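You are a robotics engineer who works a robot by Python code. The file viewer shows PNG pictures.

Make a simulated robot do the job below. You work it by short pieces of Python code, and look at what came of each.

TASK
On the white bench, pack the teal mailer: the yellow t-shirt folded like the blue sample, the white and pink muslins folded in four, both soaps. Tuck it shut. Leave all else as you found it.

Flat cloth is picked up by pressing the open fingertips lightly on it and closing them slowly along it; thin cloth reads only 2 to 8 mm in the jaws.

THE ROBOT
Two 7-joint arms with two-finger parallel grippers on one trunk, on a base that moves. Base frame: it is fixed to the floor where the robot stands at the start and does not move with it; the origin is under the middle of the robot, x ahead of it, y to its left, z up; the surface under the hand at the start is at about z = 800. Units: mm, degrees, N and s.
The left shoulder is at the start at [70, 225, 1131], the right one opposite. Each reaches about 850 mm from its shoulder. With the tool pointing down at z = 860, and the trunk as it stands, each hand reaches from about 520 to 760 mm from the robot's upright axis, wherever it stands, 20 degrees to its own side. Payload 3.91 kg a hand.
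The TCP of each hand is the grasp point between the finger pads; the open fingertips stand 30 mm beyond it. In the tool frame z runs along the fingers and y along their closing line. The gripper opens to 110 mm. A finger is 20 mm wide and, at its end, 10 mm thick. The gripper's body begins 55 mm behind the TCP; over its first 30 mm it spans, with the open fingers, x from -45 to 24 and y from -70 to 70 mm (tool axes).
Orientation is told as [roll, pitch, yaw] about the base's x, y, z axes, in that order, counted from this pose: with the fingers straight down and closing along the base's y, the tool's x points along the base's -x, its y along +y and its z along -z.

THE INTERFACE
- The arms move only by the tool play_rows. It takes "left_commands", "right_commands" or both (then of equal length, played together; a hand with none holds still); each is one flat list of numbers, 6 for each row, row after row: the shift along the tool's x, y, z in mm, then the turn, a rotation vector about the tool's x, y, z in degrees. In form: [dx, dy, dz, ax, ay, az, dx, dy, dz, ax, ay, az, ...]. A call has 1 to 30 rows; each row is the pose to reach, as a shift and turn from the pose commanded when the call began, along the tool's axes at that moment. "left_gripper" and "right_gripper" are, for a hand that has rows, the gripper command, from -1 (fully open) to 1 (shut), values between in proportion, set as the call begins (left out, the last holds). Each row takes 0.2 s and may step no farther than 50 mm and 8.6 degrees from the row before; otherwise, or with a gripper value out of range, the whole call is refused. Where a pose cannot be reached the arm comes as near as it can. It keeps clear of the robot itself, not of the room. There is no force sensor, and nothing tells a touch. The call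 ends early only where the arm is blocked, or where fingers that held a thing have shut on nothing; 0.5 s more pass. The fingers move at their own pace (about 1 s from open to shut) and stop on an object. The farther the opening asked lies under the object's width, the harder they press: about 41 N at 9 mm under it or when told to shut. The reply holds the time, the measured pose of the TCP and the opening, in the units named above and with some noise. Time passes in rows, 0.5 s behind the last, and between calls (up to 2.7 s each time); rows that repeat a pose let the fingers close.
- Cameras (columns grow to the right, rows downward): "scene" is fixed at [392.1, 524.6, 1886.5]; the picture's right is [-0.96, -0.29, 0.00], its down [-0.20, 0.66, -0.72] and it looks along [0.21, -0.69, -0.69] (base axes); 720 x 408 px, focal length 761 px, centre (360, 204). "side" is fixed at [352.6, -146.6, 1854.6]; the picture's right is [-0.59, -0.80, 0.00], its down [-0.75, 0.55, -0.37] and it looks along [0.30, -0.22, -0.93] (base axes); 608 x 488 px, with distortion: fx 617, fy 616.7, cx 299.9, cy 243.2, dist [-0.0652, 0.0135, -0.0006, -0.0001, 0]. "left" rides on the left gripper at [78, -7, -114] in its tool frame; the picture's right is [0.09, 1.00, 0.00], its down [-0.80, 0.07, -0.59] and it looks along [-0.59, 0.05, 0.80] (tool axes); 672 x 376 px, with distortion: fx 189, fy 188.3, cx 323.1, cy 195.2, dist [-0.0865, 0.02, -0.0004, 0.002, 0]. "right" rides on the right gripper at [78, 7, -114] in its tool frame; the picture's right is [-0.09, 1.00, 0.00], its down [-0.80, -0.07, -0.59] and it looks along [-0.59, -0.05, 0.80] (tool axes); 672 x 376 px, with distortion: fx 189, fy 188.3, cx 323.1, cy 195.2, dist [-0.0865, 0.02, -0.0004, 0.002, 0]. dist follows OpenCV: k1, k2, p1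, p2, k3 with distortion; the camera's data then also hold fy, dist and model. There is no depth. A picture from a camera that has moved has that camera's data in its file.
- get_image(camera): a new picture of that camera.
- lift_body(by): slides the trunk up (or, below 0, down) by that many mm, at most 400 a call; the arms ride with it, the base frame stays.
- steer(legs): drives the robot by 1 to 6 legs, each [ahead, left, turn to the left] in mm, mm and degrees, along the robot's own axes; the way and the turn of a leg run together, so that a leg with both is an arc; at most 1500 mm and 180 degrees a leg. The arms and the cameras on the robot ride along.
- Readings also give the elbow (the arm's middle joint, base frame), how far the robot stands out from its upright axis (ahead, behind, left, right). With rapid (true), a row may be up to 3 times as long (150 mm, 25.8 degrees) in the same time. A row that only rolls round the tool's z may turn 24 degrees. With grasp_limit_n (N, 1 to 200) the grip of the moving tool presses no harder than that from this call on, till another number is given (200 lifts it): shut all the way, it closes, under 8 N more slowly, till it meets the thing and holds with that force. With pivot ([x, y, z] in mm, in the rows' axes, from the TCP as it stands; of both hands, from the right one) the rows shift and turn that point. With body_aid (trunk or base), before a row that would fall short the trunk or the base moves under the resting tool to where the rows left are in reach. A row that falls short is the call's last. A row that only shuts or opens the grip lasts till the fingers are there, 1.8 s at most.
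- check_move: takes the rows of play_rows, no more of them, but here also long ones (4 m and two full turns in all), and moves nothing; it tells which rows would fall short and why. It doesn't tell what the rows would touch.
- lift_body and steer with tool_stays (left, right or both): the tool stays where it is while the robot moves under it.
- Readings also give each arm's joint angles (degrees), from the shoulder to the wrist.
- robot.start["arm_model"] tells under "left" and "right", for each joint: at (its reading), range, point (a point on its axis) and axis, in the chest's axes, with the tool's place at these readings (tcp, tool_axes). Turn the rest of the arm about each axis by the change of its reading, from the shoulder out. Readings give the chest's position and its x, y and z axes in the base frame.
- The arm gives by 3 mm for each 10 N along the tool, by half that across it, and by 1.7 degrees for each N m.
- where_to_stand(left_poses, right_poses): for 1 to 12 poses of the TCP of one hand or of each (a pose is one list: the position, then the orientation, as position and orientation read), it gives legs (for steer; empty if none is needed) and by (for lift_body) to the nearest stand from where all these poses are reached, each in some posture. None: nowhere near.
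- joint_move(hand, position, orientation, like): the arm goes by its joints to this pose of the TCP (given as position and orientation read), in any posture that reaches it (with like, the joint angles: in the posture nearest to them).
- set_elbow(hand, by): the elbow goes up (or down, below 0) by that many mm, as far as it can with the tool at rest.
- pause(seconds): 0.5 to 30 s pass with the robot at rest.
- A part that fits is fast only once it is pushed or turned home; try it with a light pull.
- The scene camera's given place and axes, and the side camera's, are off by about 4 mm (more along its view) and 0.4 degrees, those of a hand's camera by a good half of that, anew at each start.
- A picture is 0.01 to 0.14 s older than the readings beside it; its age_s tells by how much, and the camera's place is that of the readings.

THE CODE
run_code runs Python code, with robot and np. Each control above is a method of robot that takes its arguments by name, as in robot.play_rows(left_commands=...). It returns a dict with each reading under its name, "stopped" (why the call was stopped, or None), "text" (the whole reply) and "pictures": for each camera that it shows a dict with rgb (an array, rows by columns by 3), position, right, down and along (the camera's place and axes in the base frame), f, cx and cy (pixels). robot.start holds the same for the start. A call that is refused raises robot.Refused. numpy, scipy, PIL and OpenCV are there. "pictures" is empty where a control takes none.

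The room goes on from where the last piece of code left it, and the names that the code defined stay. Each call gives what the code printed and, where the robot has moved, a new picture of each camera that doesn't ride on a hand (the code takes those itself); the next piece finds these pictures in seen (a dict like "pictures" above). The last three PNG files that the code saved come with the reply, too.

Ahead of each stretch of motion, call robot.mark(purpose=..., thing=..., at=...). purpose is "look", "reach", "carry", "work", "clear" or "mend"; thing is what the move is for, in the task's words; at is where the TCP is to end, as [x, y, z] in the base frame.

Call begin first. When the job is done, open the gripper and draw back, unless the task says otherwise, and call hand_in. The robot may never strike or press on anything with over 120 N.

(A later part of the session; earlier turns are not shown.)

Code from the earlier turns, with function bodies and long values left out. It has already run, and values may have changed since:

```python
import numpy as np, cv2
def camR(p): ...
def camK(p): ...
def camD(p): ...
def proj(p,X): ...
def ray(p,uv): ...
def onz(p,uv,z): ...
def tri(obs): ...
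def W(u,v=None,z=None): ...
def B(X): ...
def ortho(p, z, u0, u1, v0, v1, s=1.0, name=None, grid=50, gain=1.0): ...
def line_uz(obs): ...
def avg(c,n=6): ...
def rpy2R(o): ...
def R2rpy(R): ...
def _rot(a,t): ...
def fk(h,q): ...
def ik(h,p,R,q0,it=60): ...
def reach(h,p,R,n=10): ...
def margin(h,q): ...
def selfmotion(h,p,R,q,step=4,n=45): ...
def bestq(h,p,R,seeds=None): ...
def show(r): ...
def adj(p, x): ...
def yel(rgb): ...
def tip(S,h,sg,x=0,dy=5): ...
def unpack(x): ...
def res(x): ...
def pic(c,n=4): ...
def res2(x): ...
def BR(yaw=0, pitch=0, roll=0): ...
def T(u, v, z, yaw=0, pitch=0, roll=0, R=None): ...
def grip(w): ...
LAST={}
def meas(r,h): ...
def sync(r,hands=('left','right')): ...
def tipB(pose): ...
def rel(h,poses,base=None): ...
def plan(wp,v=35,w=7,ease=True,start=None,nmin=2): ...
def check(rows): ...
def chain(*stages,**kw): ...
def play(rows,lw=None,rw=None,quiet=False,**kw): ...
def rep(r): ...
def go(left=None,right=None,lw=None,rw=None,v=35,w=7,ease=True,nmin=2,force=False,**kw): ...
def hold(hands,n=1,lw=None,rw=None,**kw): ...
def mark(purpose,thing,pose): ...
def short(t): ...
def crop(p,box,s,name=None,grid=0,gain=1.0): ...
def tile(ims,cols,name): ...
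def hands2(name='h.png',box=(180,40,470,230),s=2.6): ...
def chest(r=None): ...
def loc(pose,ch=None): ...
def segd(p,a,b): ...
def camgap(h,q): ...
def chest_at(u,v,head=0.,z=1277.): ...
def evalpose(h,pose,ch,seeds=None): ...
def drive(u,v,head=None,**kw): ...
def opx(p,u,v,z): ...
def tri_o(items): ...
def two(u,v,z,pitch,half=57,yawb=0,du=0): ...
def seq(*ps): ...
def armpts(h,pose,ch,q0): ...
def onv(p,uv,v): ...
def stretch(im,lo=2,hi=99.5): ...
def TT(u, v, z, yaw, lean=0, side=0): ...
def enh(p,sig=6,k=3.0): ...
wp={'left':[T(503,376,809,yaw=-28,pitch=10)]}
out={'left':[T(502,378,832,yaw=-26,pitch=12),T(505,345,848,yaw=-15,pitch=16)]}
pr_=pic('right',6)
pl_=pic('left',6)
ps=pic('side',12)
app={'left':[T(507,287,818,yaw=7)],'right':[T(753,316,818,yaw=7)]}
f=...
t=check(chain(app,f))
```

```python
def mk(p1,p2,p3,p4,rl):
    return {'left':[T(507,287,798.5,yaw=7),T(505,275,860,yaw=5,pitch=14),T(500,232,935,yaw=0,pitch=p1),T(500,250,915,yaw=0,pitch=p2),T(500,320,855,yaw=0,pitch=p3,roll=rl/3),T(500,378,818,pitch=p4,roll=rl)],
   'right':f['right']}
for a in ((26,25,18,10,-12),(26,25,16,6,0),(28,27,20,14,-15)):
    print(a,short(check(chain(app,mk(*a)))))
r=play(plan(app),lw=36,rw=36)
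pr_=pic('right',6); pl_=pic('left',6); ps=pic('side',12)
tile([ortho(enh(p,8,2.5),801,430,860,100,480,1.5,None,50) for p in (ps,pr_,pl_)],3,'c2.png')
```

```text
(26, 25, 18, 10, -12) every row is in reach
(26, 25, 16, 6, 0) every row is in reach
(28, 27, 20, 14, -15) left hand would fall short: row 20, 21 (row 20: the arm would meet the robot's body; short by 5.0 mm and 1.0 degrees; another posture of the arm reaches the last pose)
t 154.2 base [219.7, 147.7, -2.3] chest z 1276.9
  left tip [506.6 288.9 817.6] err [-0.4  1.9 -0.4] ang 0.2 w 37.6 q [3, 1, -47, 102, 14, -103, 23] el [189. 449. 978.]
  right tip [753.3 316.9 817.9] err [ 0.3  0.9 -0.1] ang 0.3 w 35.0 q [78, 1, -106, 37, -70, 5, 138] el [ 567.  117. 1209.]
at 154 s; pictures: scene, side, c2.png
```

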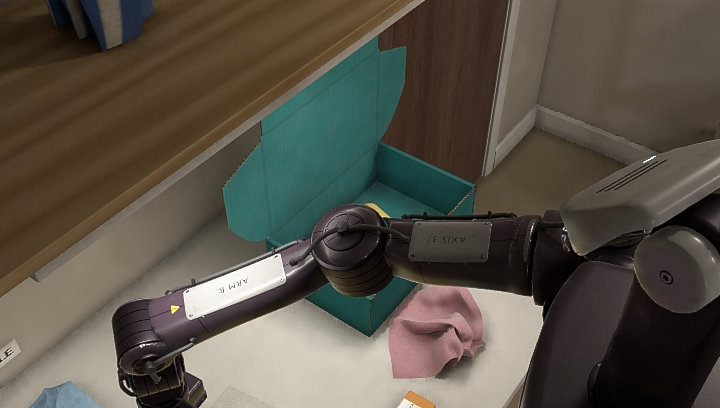

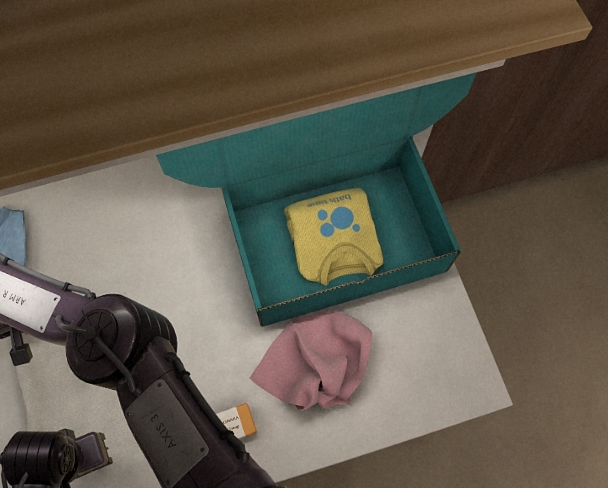

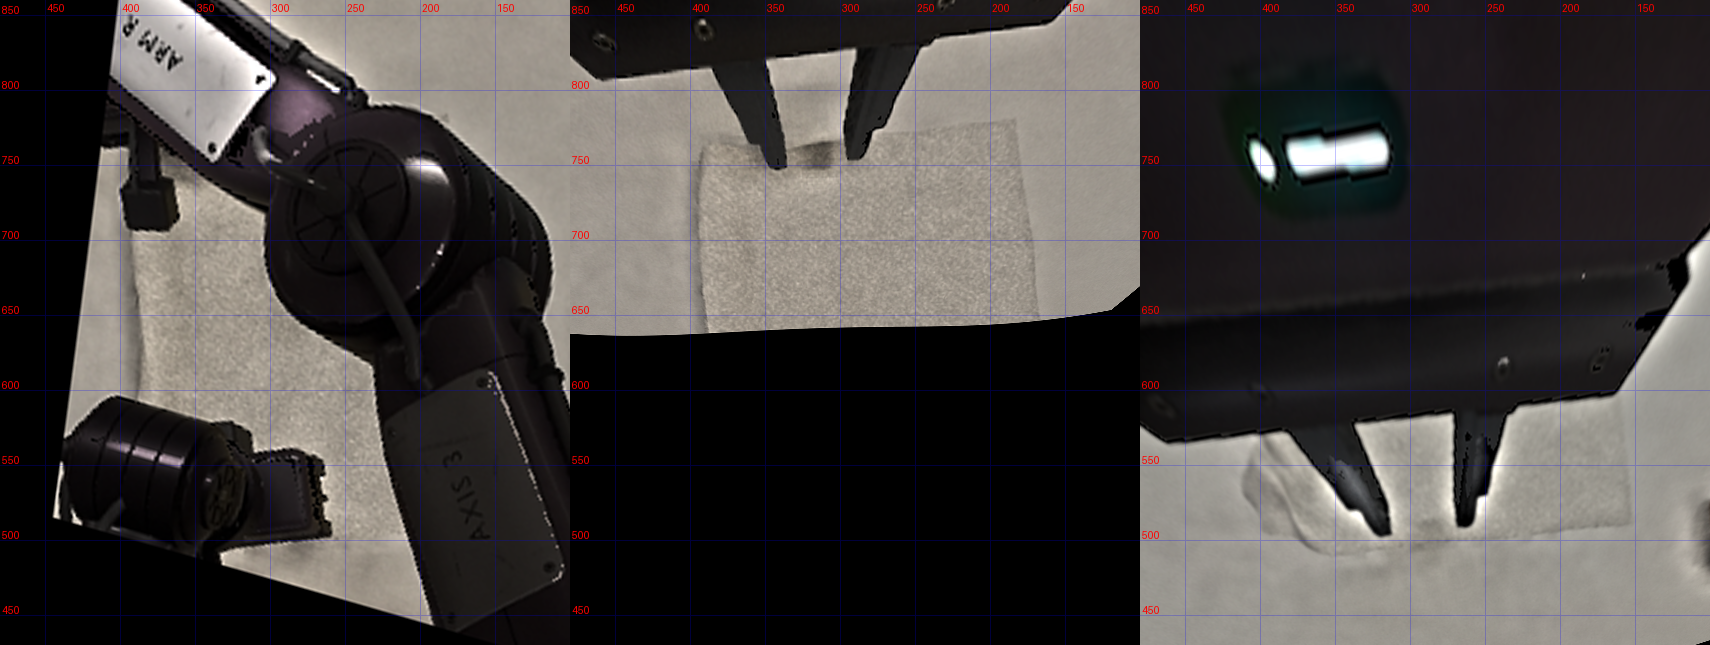

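```python
sync(LAST['r'])
mark('reach','white muslin',T(750,317,799,yaw=7))
r=go(left=[T(508,288.5,798.6,yaw=7)],right=[T(750,317,799,yaw=7)],v=9)
r=hold(['left','right'],7,lw=0,rw=0,grasp_limit_n=7)
pr_=pic('right',6); pl_=pic('left',6)
tile([crop(enh(pl_),(180,100,470,220),2.8,None,20),crop(enh(pr_),(180,100,470,220),2.8,None,20)],2,'c2.png')
```

```text
t 155.9 base [219.7, 147.7, -2.3] chest z 1276.9
  left tip [508.5 287.9 800.9] err [ 0.5 -0.6  2.3] ang 0.3 w 35.5 q [2, 1, -46, 99, 14, -100, 23] el [186. 446. 978.]
  right tip [750.7 316.8 801.6] err [ 0.7 -0.2  2.6] ang 0.6 w 35.0 q [76, 0, -107, 34, -69, 6, 137] el [ 562.  121. 1198.]
t 162.3 base [219.7, 147.7, -2.3] chest z 1276.9
  left tip [508.6 287.4 801.3] err [ 0.6 -1.1  2.7] ang 0.5 w 2.2 q [3, 1, -46, 99, 14, -100, 23] el [186. 447. 978.]
  right tip [750.9 317.9 801.5] err [0.9 0.9 2.5] ang 0.4 w 0.0 q [76, 0, -106, 34, -69, 5, 137] el [ 562.  121. 1198.]
at 162 s; pictures: scene, side, c2.png
```

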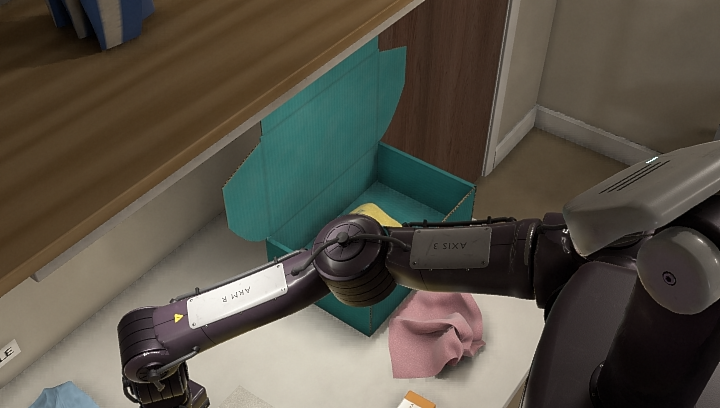

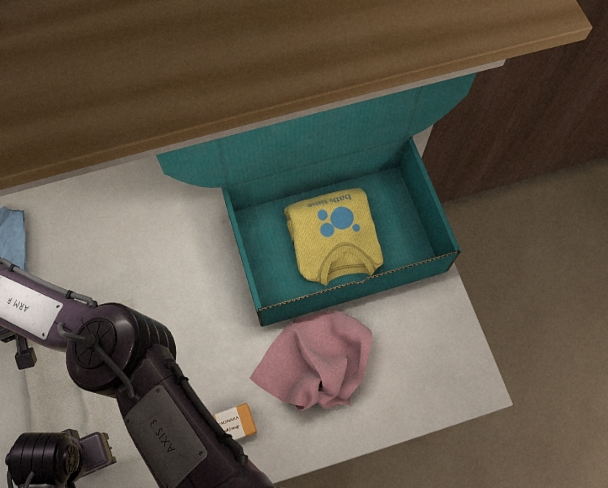

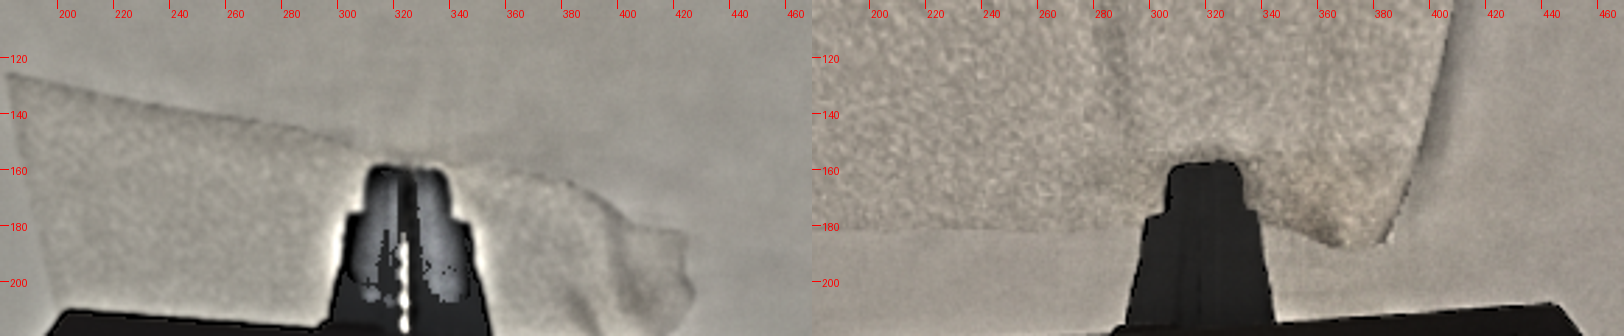

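```python
tile([ortho(enh(pr_,8,3),801,620,820,130,430,2.6,None,25),ortho(enh(pl_,8,3),801,460,660,130,430,2.6,None,25)],2,'c2.png')
r=LAST['r']
for h in ('left','right'):
    R=meas(r,h)[1]; print(h,'closing line slope deg',np.degrees(np.arcsin(R[2,1])).round(2),'x slope',np.degrees(np.arcsin(R[2,0])).round(2),B(R[:,1]).round(2))
```

```text
left closing line slope deg -0.2 x slope -0.4 [-0.12  0.99 -0.  ]
right closing line slope deg 0.3 x slope -0.2 [-0.12  0.99  0.01]
at 162 s; pictures: c2.png
```

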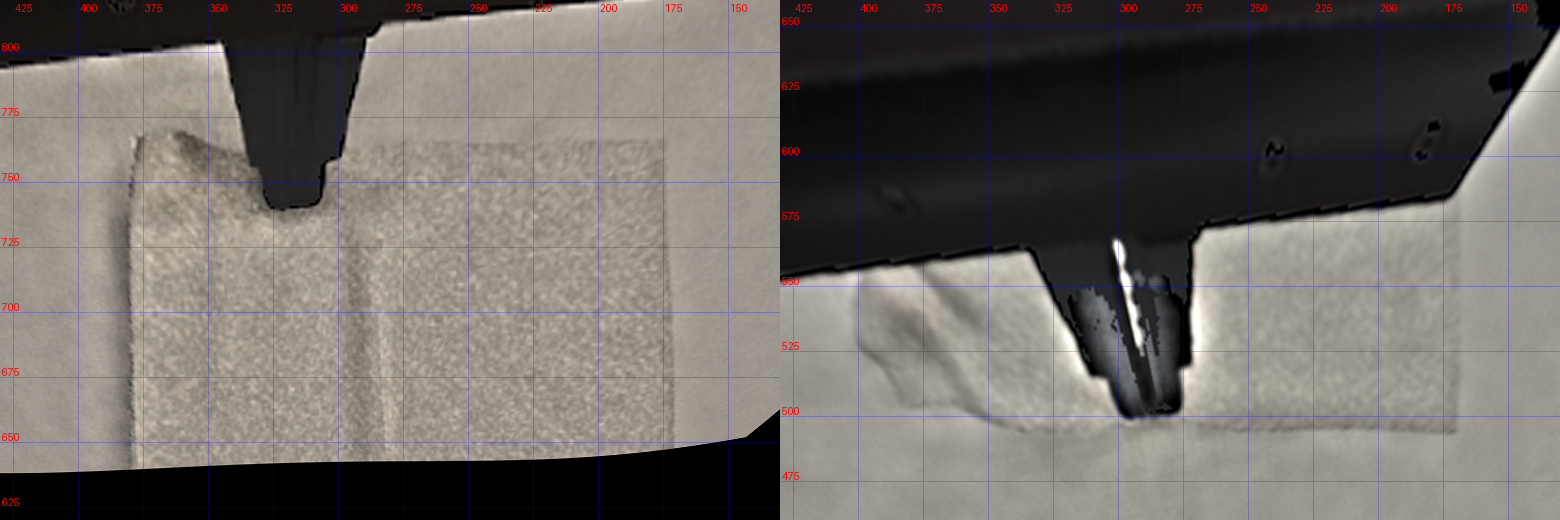

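```python
mark('mend','white muslin',T(750,305,799,yaw=1,roll=1.2))
r=go(right=[T(750,312,812,yaw=3,roll=.6)],v=8,quiet=True)
r=go(right=[T(751,305,808,yaw=1,roll=1.2),T(751,305,798.6,yaw=1,roll=1.2)],v=4,rw=30,nmin=5,grasp_limit_n=20)
r=hold(['right'],6,rw=0,grasp_limit_n=7)
pr_=pic('right',6)
tile([ortho(enh(pr_,8,3),801,620,820,130,430,2.6,None,25),crop(enh(pr_),(240,100,400,220),4.3,None,20)],2,'c2.png')
```

```text
t 164.8 base [219.7, 147.7, -2.3] chest z 1277.7
  left tip [508.8 287.1 801.3] err [ 0.8 -1.4  2.7] ang 0.5 w 2.2 q [3, 1, -46, 99, 14, -100, 23] el [186. 447. 979.]
  right tip [751.5 304.9 801.7] err [ 0.5 -0.1  3.1] ang 0.2 w 29.9 q [76, 4, -106, 39, -68, 5, 144] el [ 569.  100. 1201.]
t 170.6 base [219.7, 147.7, -2.3] chest z 1277.6
  left tip [508.7 287.1 801.3] err [ 0.7 -1.4  2.7] ang 0.5 w 2.2 q [3, 1, -46, 99, 14, -100, 23] el [186. 447. 978.]
  right tip [751.9 305.4 801.4] err [0.9 0.4 2.8] ang 0.3 w 0.7 q [76, 5, -106, 40, -68, 4, 144] el [ 570.   99. 1200.]
at 171 s; pictures: scene, side, c2.png
```

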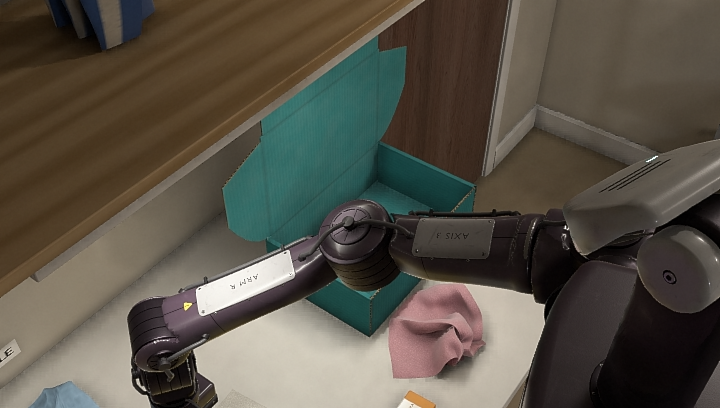

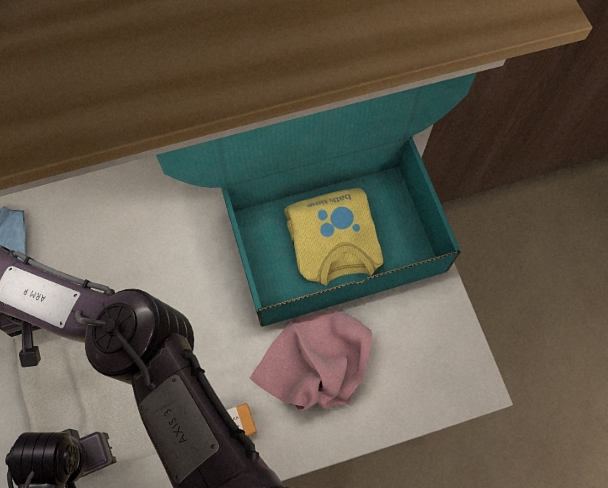

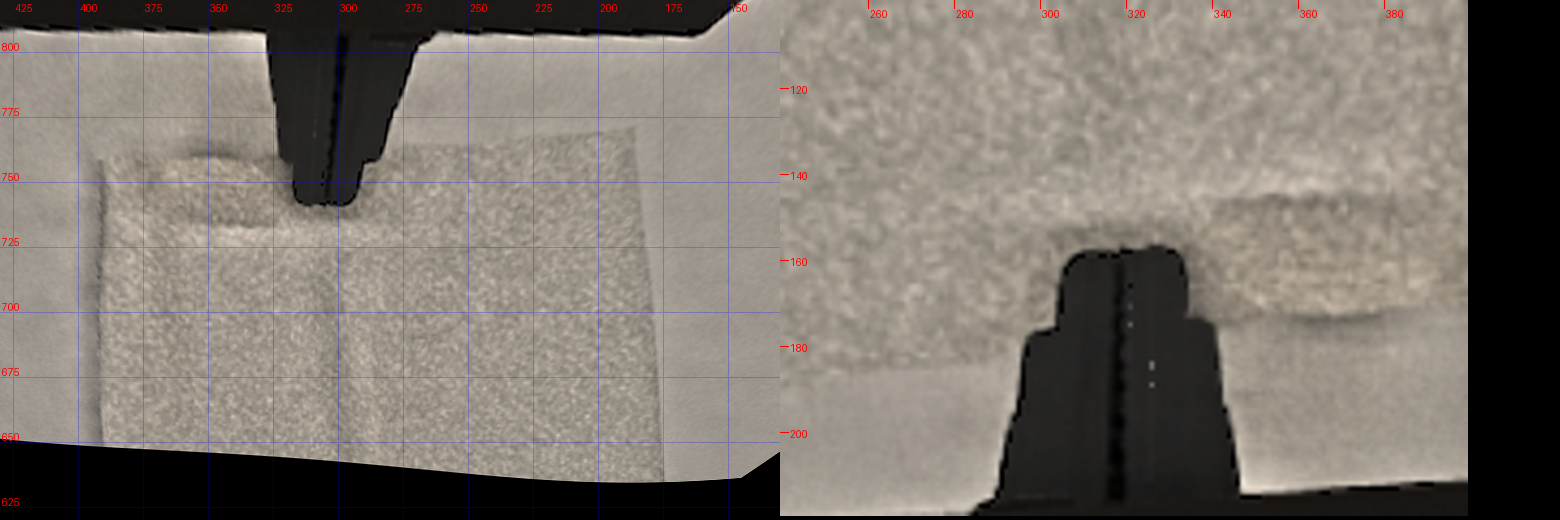

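```python
mark('mend','white muslin',T(750,317,797,yaw=4,roll=.7))
r=go(right=[T(751,308,811,yaw=2,roll=1)],v=8,quiet=True)
r=go(right=[T(749,317,808,yaw=4,roll=.7),T(749,317,796.3,yaw=4,roll=.7)],v=4,rw=33,nmin=5,grasp_limit_n=20)
print('slope',np.degrees(np.arcsin(meas(r,'right')[1][2,1])).round(2))
r=hold(['right'],6,rw=0,grasp_limit_n=7.5)
pr_=pic('right',6)
tile([ortho(enh(pr_,8,3),801,620,820,130,430,2.6,None,25),crop(enh(pr_),(240,100,400,220),4.3,None,20)],2,'c2.png')
```

```text
t 173.5 base [219.7, 147.7, -2.3] chest z 1277.8
  left tip [508.5 287.2 801.3] err [ 0.5 -1.3  2.7] ang 0.5 w 2.2 q [3, 1, -46, 99, 14, -100, 23] el [186. 447. 979.]
  right tip [749.7 317.2 801.5] err [0.7 0.2 5.2] ang 0.2 w 32.8 q [76, 1, -107, 35, -68, 5, 141] el [ 563.  118. 1199.]
slope 0.8
t 176.8 base [219.7, 147.7, -2.3] chest z 1277.6
  left tip [508.6 287.2 801.3] err [ 0.6 -1.3  2.7] ang 0.5 w 2.2 q [3, 1, -46, 99, 14, -100, 23] el [186. 447. 978.]
  right tip [749.9 318.4 801.5] err [0.9 1.4 5.2] ang 0.5 w 2.4 q [76, 1, -106, 36, -68, 5, 141] el [ 564.  116. 1199.]
at 177 s; pictures: scene, side, c2.png
```

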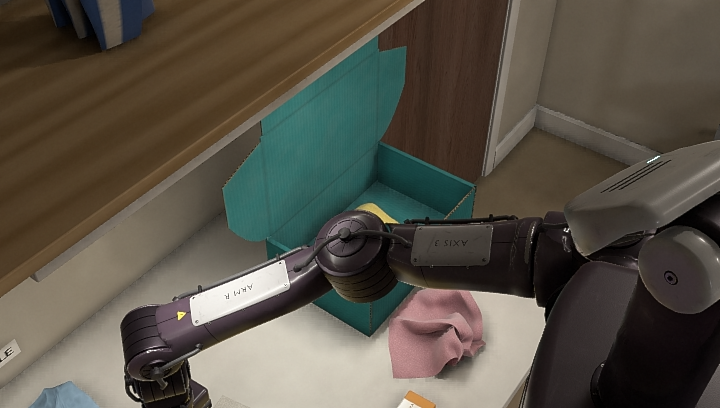

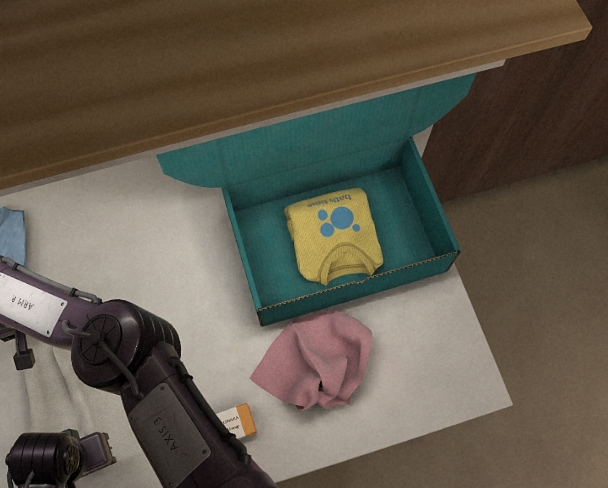

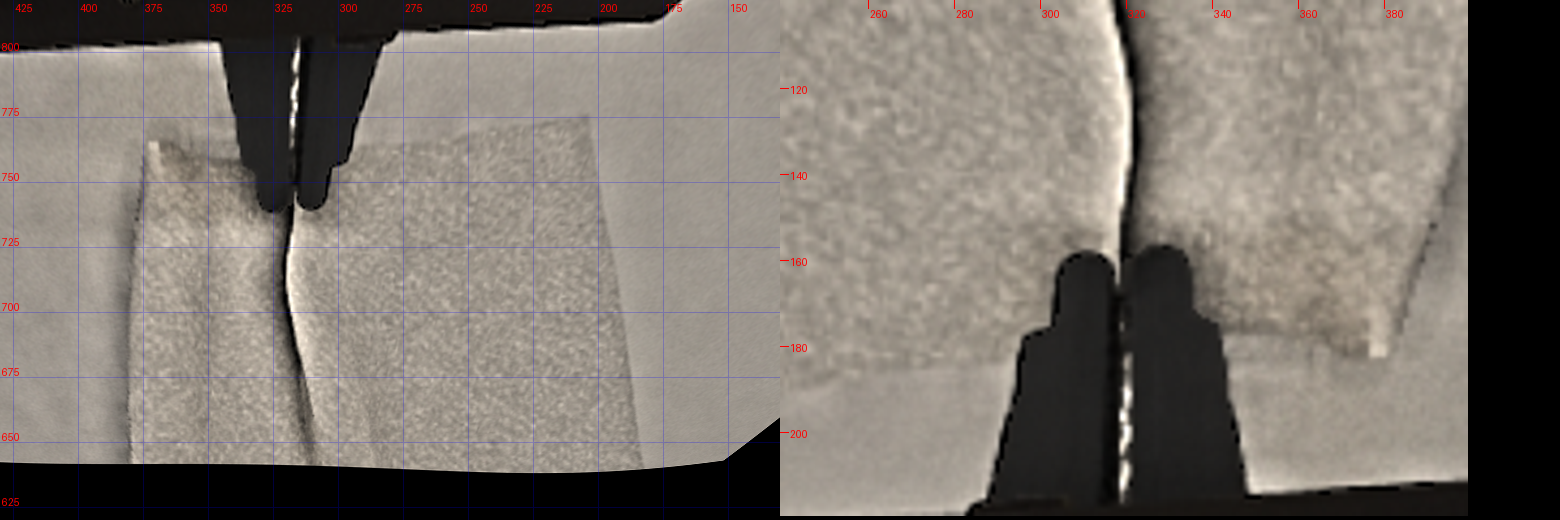

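```python
f={'left':[T(508,280,830,yaw=6,pitch=8),T(506,262,885,yaw=3,pitch=19),T(504,236,938,yaw=0,pitch=27)],
   'right':[T(749,306,830,yaw=4,pitch=2),T(746,274,885,yaw=2,pitch=6),T(744,236,938,yaw=0,pitch=10)]}
rows=plan(f,v=20); t=check(rows); assert 'every' in t,t
mark('work','white muslin',rows['right'][-1])
r=play(rows,lw=0,rw=0,grasp_limit_n=20)
pr_=pic('right',6); pl_=pic('left',6); pc=pic('scene',8); ps=pic('side',8)
tile([crop(enh(pl_,8,2),(220,20,430,230),3.4,None,20),crop(enh(pr_,8,2),(220,0,430,210),3.4,None,20),crop(pc,(120,260,330,408),3.4,None,20),crop(ps,(0,280,210,488),3.4,None,20,1.2)],2,'c2.png')
```

```text
t 179.9 base [219.7, 147.7, -2.3] chest z 1276.3
  left tip [503.9 235.7 938.5] err [-0.1 -0.3  0.5] ang 0.5 w 2.0 q [23, 15, -75, 123, 13, -101, 48] el [ 254.  538. 1007.]
  right tip [744.  235.8 937.5] err [-0.  -0.2 -0.5] ang 0.4 w 2.2 q [90, 30, -98, 84, -78, -9, 161] el [ 588.  -31. 1271.]
at 180 s; pictures: scene, side, c2.png
```

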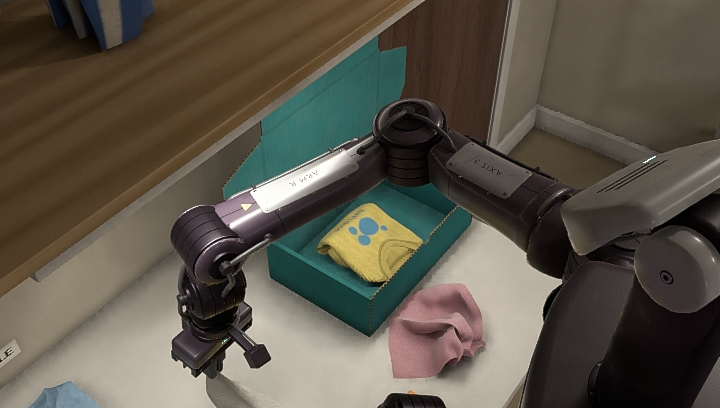

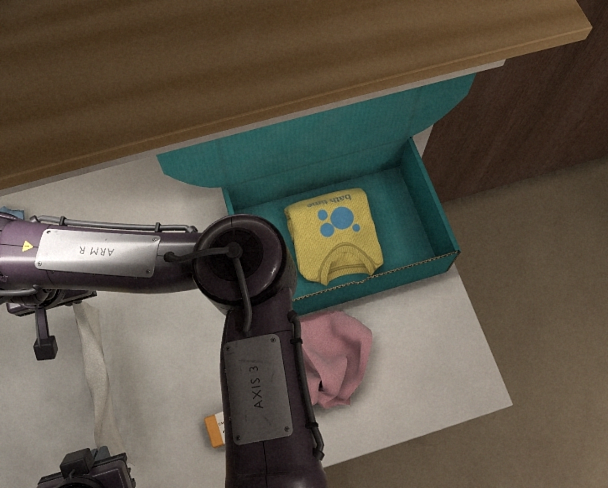

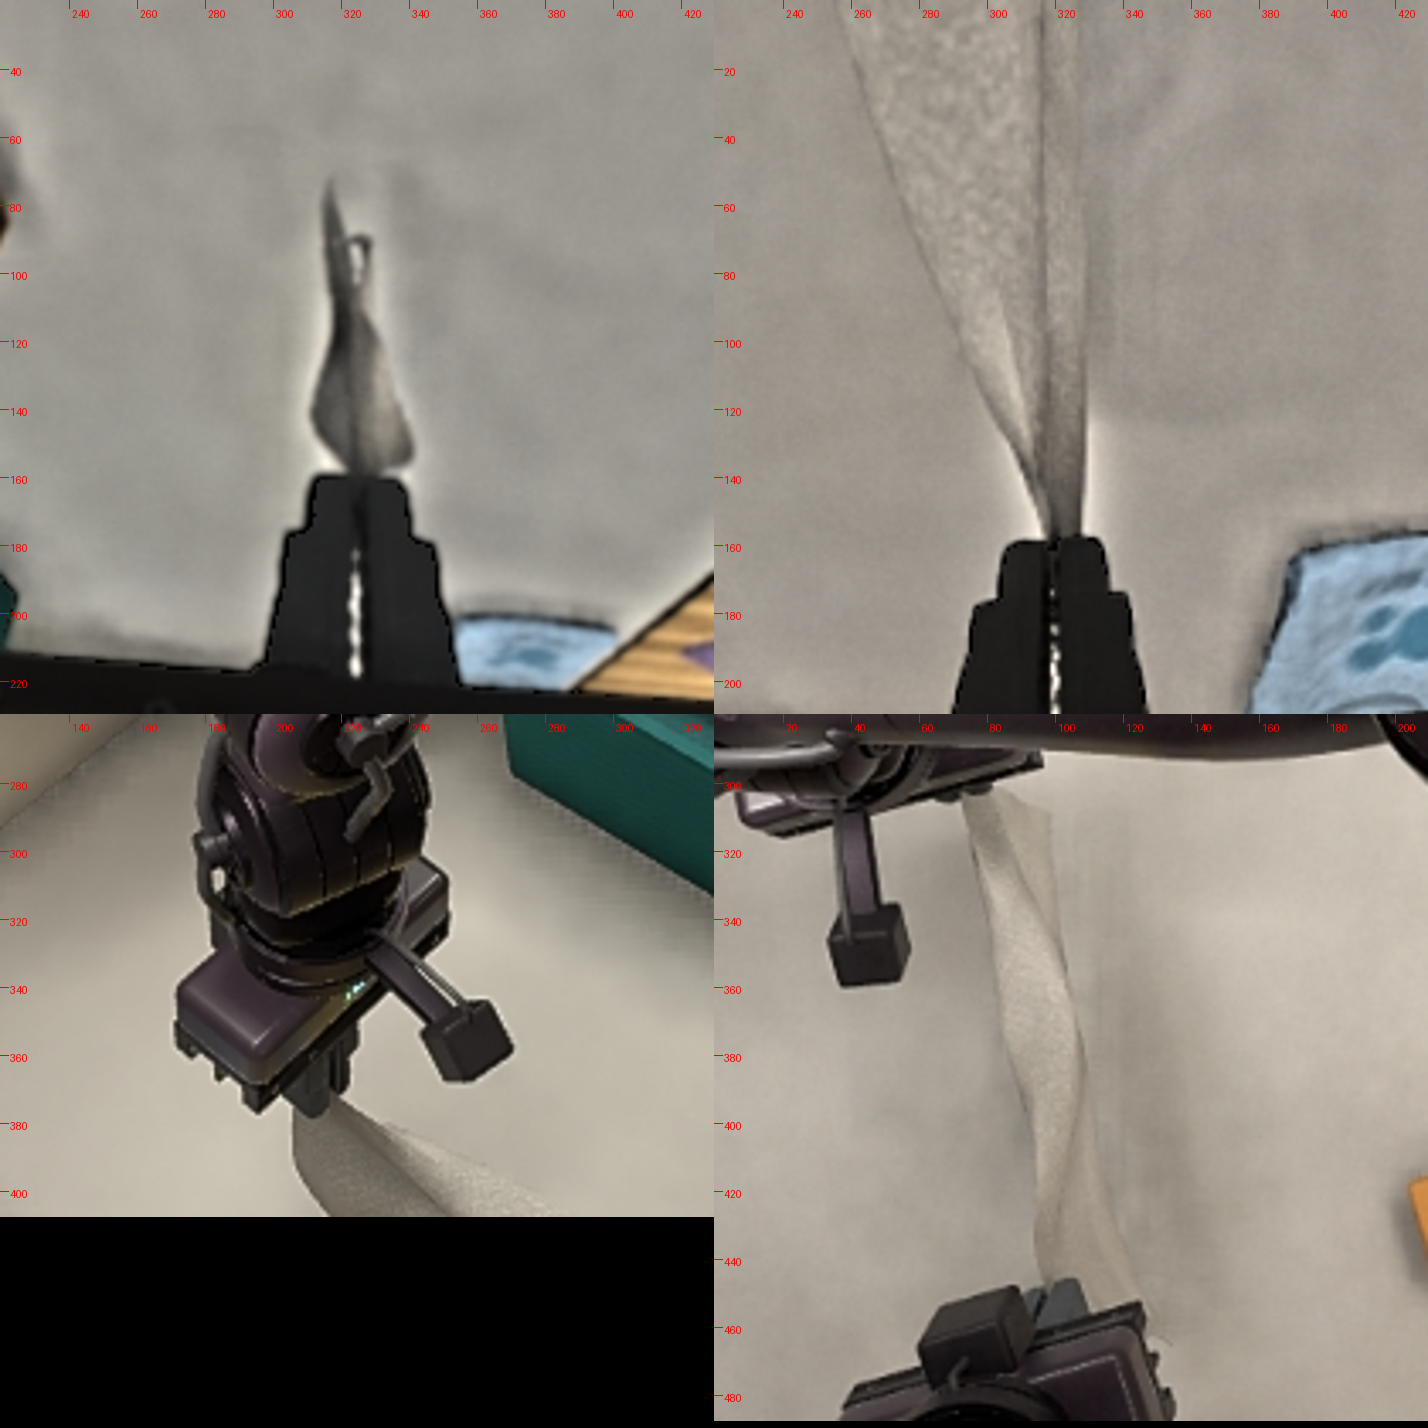

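```python
def onu(p,uv,u):
    d=B(ray(p,uv)[0]); o=B(p['position']); return o+d*(u-o[0])/d[0]
print(onu(pl_,(316,72),492).round(),onu(pl_,(326,88),492).round(),B(pl_['position']).round())
pl_=pic('left',16); pr_=pic('right',16); pc=pic('scene',16)
tile([crop(enh(pl_,8,3),(290,55,360,165),8,None,10),crop(enh(pr_,8,3),(250,0,360,170),5.2,None,10),crop(enh(pc,8,2),(195,360,300,408),5.3,None,10)],3,'c2.png')
```

```text
[492. 221. 816.] [492. 233. 844.] [ 368.  228. 1031.]
at 180 s; pictures: c2.png
```

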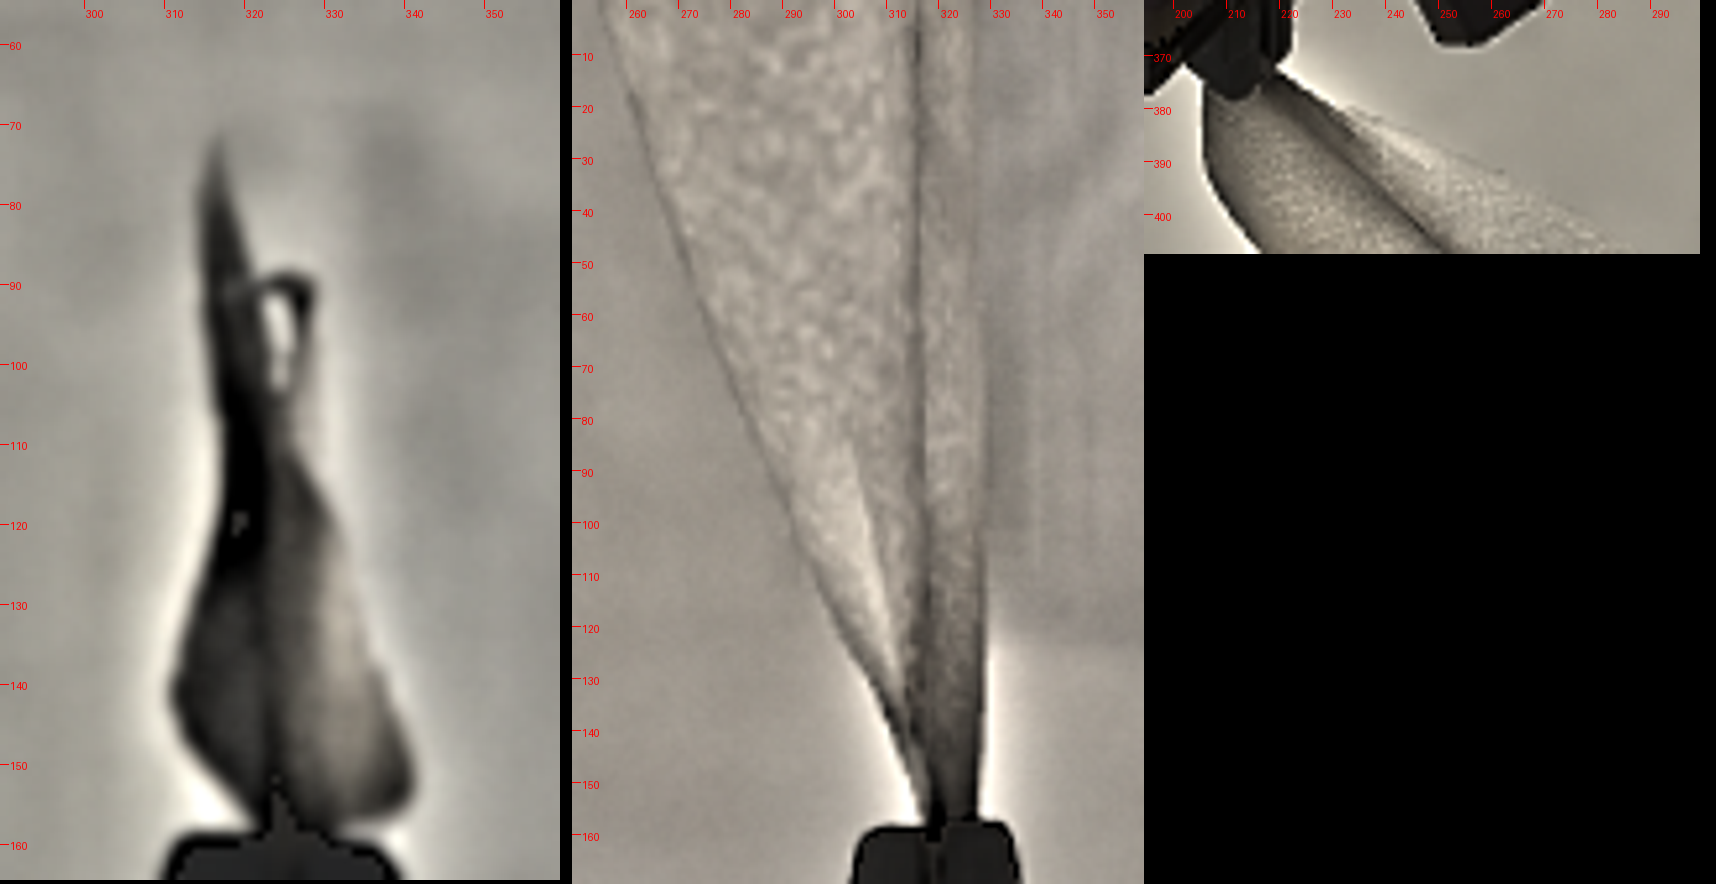

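```python
f={'left':[T(502,252,915,pitch=25),T(501,312,856,pitch=16),T(501,360,812,pitch=6)],
   'right':[T(746,252,915,pitch=9),T(746,312,854,pitch=6),T(746,360,804.5,pitch=1)]}
rows=plan(f,v=20); t=check(rows); assert 'every' in t,t
mark('mend','white muslin',rows['right'][-1])
r=play(rows)
pr_=pic('right',8); pl_=pic('left',8)
r=hold(['right'],1,rw=13,quiet=True)
p2=pic('right',8)
tile([crop(enh(pl_,8,3),(150,100,380,220),3.4,None,20),crop(enh(pr_,8,3),(150,60,380,220),3.4,None,20),crop(enh(p2,8,3),(280,120,360,220),6,None,10),crop(p2,(280,120,360,220),6,None,10)],2,'c2.png')
```

```text
t 182.8 base [219.7, 147.7, -2.3] chest z 1276.7
  left tip [500.6 359.6 812.7] err [-0.4 -0.4  0.7] ang 0.4 w 2.0 q [-5, 8, -37, 111, 11, -96, 10] el [137. 474. 978.]
  right tip [747.7 362.6 804. ] err [ 1.7  2.6 -0.5] ang 0.4 w 2.2 q [74, -16, -121, 13, -67, 20, 146] el [ 520.  192. 1190.]
at 184 s; pictures: scene, side, c2.png
```

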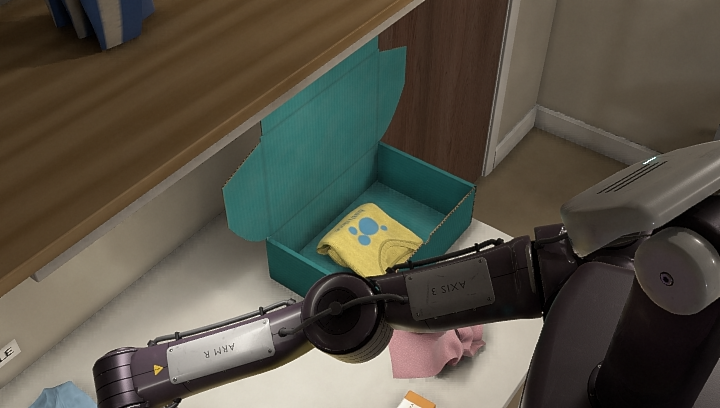

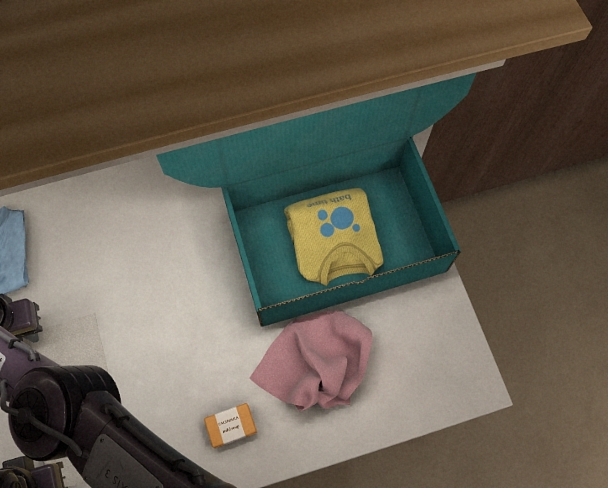

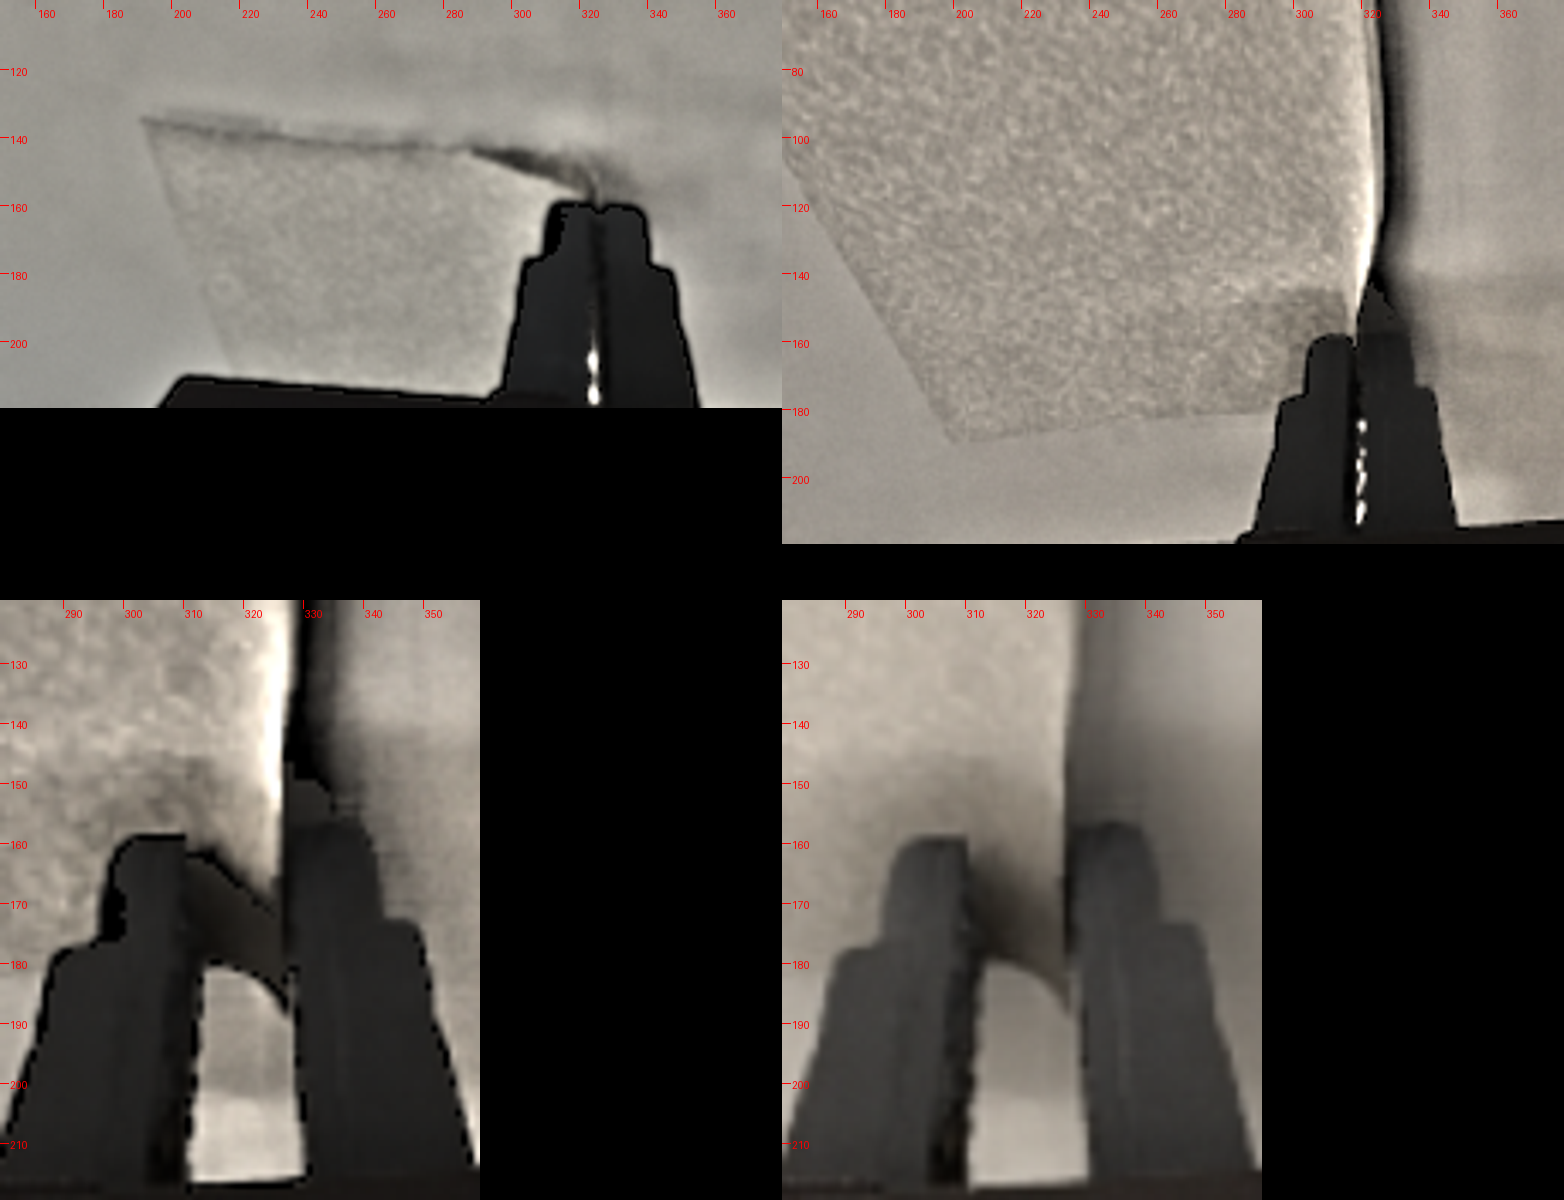

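```python
import os
os.chdir('/workdir/runs/start0')
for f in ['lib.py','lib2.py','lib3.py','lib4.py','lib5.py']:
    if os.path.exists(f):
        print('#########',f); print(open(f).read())
```

```text
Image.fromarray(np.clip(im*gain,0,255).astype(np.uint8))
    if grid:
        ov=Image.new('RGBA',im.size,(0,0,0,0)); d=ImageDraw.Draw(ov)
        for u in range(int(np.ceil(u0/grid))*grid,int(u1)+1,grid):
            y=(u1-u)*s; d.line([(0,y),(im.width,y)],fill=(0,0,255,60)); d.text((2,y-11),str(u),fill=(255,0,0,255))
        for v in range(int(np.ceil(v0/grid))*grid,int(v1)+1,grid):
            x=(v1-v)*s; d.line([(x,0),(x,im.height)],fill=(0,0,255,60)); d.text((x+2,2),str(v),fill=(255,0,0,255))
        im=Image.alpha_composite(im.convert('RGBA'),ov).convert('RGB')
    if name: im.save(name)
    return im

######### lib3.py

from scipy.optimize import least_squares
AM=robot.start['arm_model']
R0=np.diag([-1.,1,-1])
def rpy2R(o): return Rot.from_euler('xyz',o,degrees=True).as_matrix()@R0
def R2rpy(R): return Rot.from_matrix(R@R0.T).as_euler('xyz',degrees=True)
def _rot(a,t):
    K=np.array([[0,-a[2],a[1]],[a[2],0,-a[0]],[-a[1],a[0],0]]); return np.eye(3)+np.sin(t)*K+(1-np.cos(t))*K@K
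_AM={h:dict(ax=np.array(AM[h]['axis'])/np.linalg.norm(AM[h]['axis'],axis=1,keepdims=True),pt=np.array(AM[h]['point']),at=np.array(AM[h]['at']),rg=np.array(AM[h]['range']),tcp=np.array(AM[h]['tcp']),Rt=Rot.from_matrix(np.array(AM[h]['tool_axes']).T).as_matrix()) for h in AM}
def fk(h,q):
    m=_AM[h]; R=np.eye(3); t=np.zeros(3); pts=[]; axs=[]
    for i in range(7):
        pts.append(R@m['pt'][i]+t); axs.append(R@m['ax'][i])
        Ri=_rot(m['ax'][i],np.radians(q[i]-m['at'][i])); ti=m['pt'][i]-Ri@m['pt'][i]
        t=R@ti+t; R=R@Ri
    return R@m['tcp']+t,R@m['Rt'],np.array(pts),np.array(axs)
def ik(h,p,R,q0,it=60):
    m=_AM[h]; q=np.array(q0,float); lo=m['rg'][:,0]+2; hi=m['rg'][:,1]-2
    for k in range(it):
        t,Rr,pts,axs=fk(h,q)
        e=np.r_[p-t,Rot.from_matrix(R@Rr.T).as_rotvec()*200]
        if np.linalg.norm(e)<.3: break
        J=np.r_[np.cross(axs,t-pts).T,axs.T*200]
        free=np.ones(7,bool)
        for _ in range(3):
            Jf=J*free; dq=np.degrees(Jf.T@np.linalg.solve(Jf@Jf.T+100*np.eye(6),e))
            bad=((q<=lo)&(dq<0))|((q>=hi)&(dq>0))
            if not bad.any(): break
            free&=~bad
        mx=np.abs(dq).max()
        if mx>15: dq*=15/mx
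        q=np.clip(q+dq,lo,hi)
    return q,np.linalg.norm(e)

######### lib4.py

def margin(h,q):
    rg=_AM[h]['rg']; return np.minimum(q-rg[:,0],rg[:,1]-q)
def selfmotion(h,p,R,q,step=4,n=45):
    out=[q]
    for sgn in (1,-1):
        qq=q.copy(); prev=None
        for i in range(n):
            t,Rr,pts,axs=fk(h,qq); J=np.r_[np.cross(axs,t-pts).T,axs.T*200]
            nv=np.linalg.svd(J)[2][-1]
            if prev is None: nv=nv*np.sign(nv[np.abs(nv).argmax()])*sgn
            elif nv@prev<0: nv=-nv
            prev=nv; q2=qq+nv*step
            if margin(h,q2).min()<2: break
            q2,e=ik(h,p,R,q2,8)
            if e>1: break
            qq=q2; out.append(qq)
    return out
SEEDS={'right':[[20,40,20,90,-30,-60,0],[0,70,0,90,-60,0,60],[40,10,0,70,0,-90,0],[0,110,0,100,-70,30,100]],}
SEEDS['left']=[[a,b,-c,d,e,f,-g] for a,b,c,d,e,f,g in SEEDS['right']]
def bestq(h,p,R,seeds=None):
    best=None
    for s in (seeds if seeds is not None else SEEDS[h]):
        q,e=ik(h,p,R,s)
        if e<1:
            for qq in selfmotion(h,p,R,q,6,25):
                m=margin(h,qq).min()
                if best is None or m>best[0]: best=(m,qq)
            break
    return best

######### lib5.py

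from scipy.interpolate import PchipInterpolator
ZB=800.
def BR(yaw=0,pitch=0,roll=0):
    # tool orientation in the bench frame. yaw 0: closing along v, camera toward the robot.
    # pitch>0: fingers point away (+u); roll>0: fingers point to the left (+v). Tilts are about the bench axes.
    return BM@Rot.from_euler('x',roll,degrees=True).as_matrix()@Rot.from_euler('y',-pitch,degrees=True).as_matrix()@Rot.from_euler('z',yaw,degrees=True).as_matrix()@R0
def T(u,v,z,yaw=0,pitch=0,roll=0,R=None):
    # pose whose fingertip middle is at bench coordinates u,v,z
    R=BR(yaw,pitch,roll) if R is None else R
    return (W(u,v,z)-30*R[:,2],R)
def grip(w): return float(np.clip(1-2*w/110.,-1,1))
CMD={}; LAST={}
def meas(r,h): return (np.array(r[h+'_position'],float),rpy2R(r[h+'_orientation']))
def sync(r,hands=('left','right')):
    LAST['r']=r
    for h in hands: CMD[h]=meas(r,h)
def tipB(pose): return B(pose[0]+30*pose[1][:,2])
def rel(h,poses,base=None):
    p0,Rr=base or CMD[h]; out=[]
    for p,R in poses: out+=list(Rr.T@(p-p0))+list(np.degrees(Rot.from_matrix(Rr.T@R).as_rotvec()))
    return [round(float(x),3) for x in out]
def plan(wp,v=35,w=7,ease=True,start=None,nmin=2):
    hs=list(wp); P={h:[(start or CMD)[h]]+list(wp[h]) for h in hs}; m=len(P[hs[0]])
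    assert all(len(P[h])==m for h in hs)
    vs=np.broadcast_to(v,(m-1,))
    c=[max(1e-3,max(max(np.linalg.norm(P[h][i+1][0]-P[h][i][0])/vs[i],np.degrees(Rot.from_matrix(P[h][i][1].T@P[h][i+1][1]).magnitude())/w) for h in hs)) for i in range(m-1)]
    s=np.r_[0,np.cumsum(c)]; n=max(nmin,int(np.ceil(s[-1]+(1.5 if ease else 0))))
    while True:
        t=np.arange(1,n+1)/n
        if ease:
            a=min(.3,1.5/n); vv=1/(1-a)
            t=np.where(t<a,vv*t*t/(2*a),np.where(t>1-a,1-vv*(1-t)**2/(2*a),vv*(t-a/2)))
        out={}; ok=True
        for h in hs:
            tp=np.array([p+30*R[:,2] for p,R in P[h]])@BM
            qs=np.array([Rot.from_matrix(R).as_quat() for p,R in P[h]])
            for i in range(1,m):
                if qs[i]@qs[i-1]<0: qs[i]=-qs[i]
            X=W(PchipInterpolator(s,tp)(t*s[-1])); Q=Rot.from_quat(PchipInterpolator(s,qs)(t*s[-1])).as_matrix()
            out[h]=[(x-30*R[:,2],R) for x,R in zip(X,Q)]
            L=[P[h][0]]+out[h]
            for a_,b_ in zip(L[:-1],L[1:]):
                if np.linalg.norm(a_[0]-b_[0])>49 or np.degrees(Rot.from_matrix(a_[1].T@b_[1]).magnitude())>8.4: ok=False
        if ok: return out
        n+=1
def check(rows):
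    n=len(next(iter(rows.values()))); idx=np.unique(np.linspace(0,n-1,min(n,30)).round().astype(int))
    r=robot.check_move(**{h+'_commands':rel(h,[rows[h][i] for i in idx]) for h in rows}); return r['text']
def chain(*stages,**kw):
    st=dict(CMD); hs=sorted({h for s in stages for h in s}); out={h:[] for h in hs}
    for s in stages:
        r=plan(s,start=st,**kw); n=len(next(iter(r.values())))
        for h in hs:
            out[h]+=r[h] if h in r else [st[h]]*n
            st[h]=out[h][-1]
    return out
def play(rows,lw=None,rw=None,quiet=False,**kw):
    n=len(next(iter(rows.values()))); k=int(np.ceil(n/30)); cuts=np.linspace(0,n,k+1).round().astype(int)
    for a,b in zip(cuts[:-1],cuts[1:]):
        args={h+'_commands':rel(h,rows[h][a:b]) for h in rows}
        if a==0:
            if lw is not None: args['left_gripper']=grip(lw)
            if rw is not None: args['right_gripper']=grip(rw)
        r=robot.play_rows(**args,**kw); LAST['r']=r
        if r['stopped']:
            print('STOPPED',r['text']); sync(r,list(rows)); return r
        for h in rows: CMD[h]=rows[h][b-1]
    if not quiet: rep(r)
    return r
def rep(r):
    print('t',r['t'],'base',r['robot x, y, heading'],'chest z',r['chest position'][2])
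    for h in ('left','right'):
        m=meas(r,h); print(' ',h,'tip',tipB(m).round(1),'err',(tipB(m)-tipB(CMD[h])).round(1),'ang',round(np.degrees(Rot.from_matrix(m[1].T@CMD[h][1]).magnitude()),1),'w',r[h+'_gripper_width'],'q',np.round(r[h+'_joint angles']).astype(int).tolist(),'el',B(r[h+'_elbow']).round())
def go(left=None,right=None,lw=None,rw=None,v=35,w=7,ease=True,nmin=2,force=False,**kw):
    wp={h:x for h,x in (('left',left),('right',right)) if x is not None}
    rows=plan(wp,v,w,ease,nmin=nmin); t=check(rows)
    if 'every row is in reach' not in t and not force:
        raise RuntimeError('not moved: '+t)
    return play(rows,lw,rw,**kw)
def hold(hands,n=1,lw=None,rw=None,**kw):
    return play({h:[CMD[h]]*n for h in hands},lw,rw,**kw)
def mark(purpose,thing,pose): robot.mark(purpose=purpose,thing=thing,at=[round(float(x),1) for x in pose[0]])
at 184 s; pictures: none, as the robot has not moved
```

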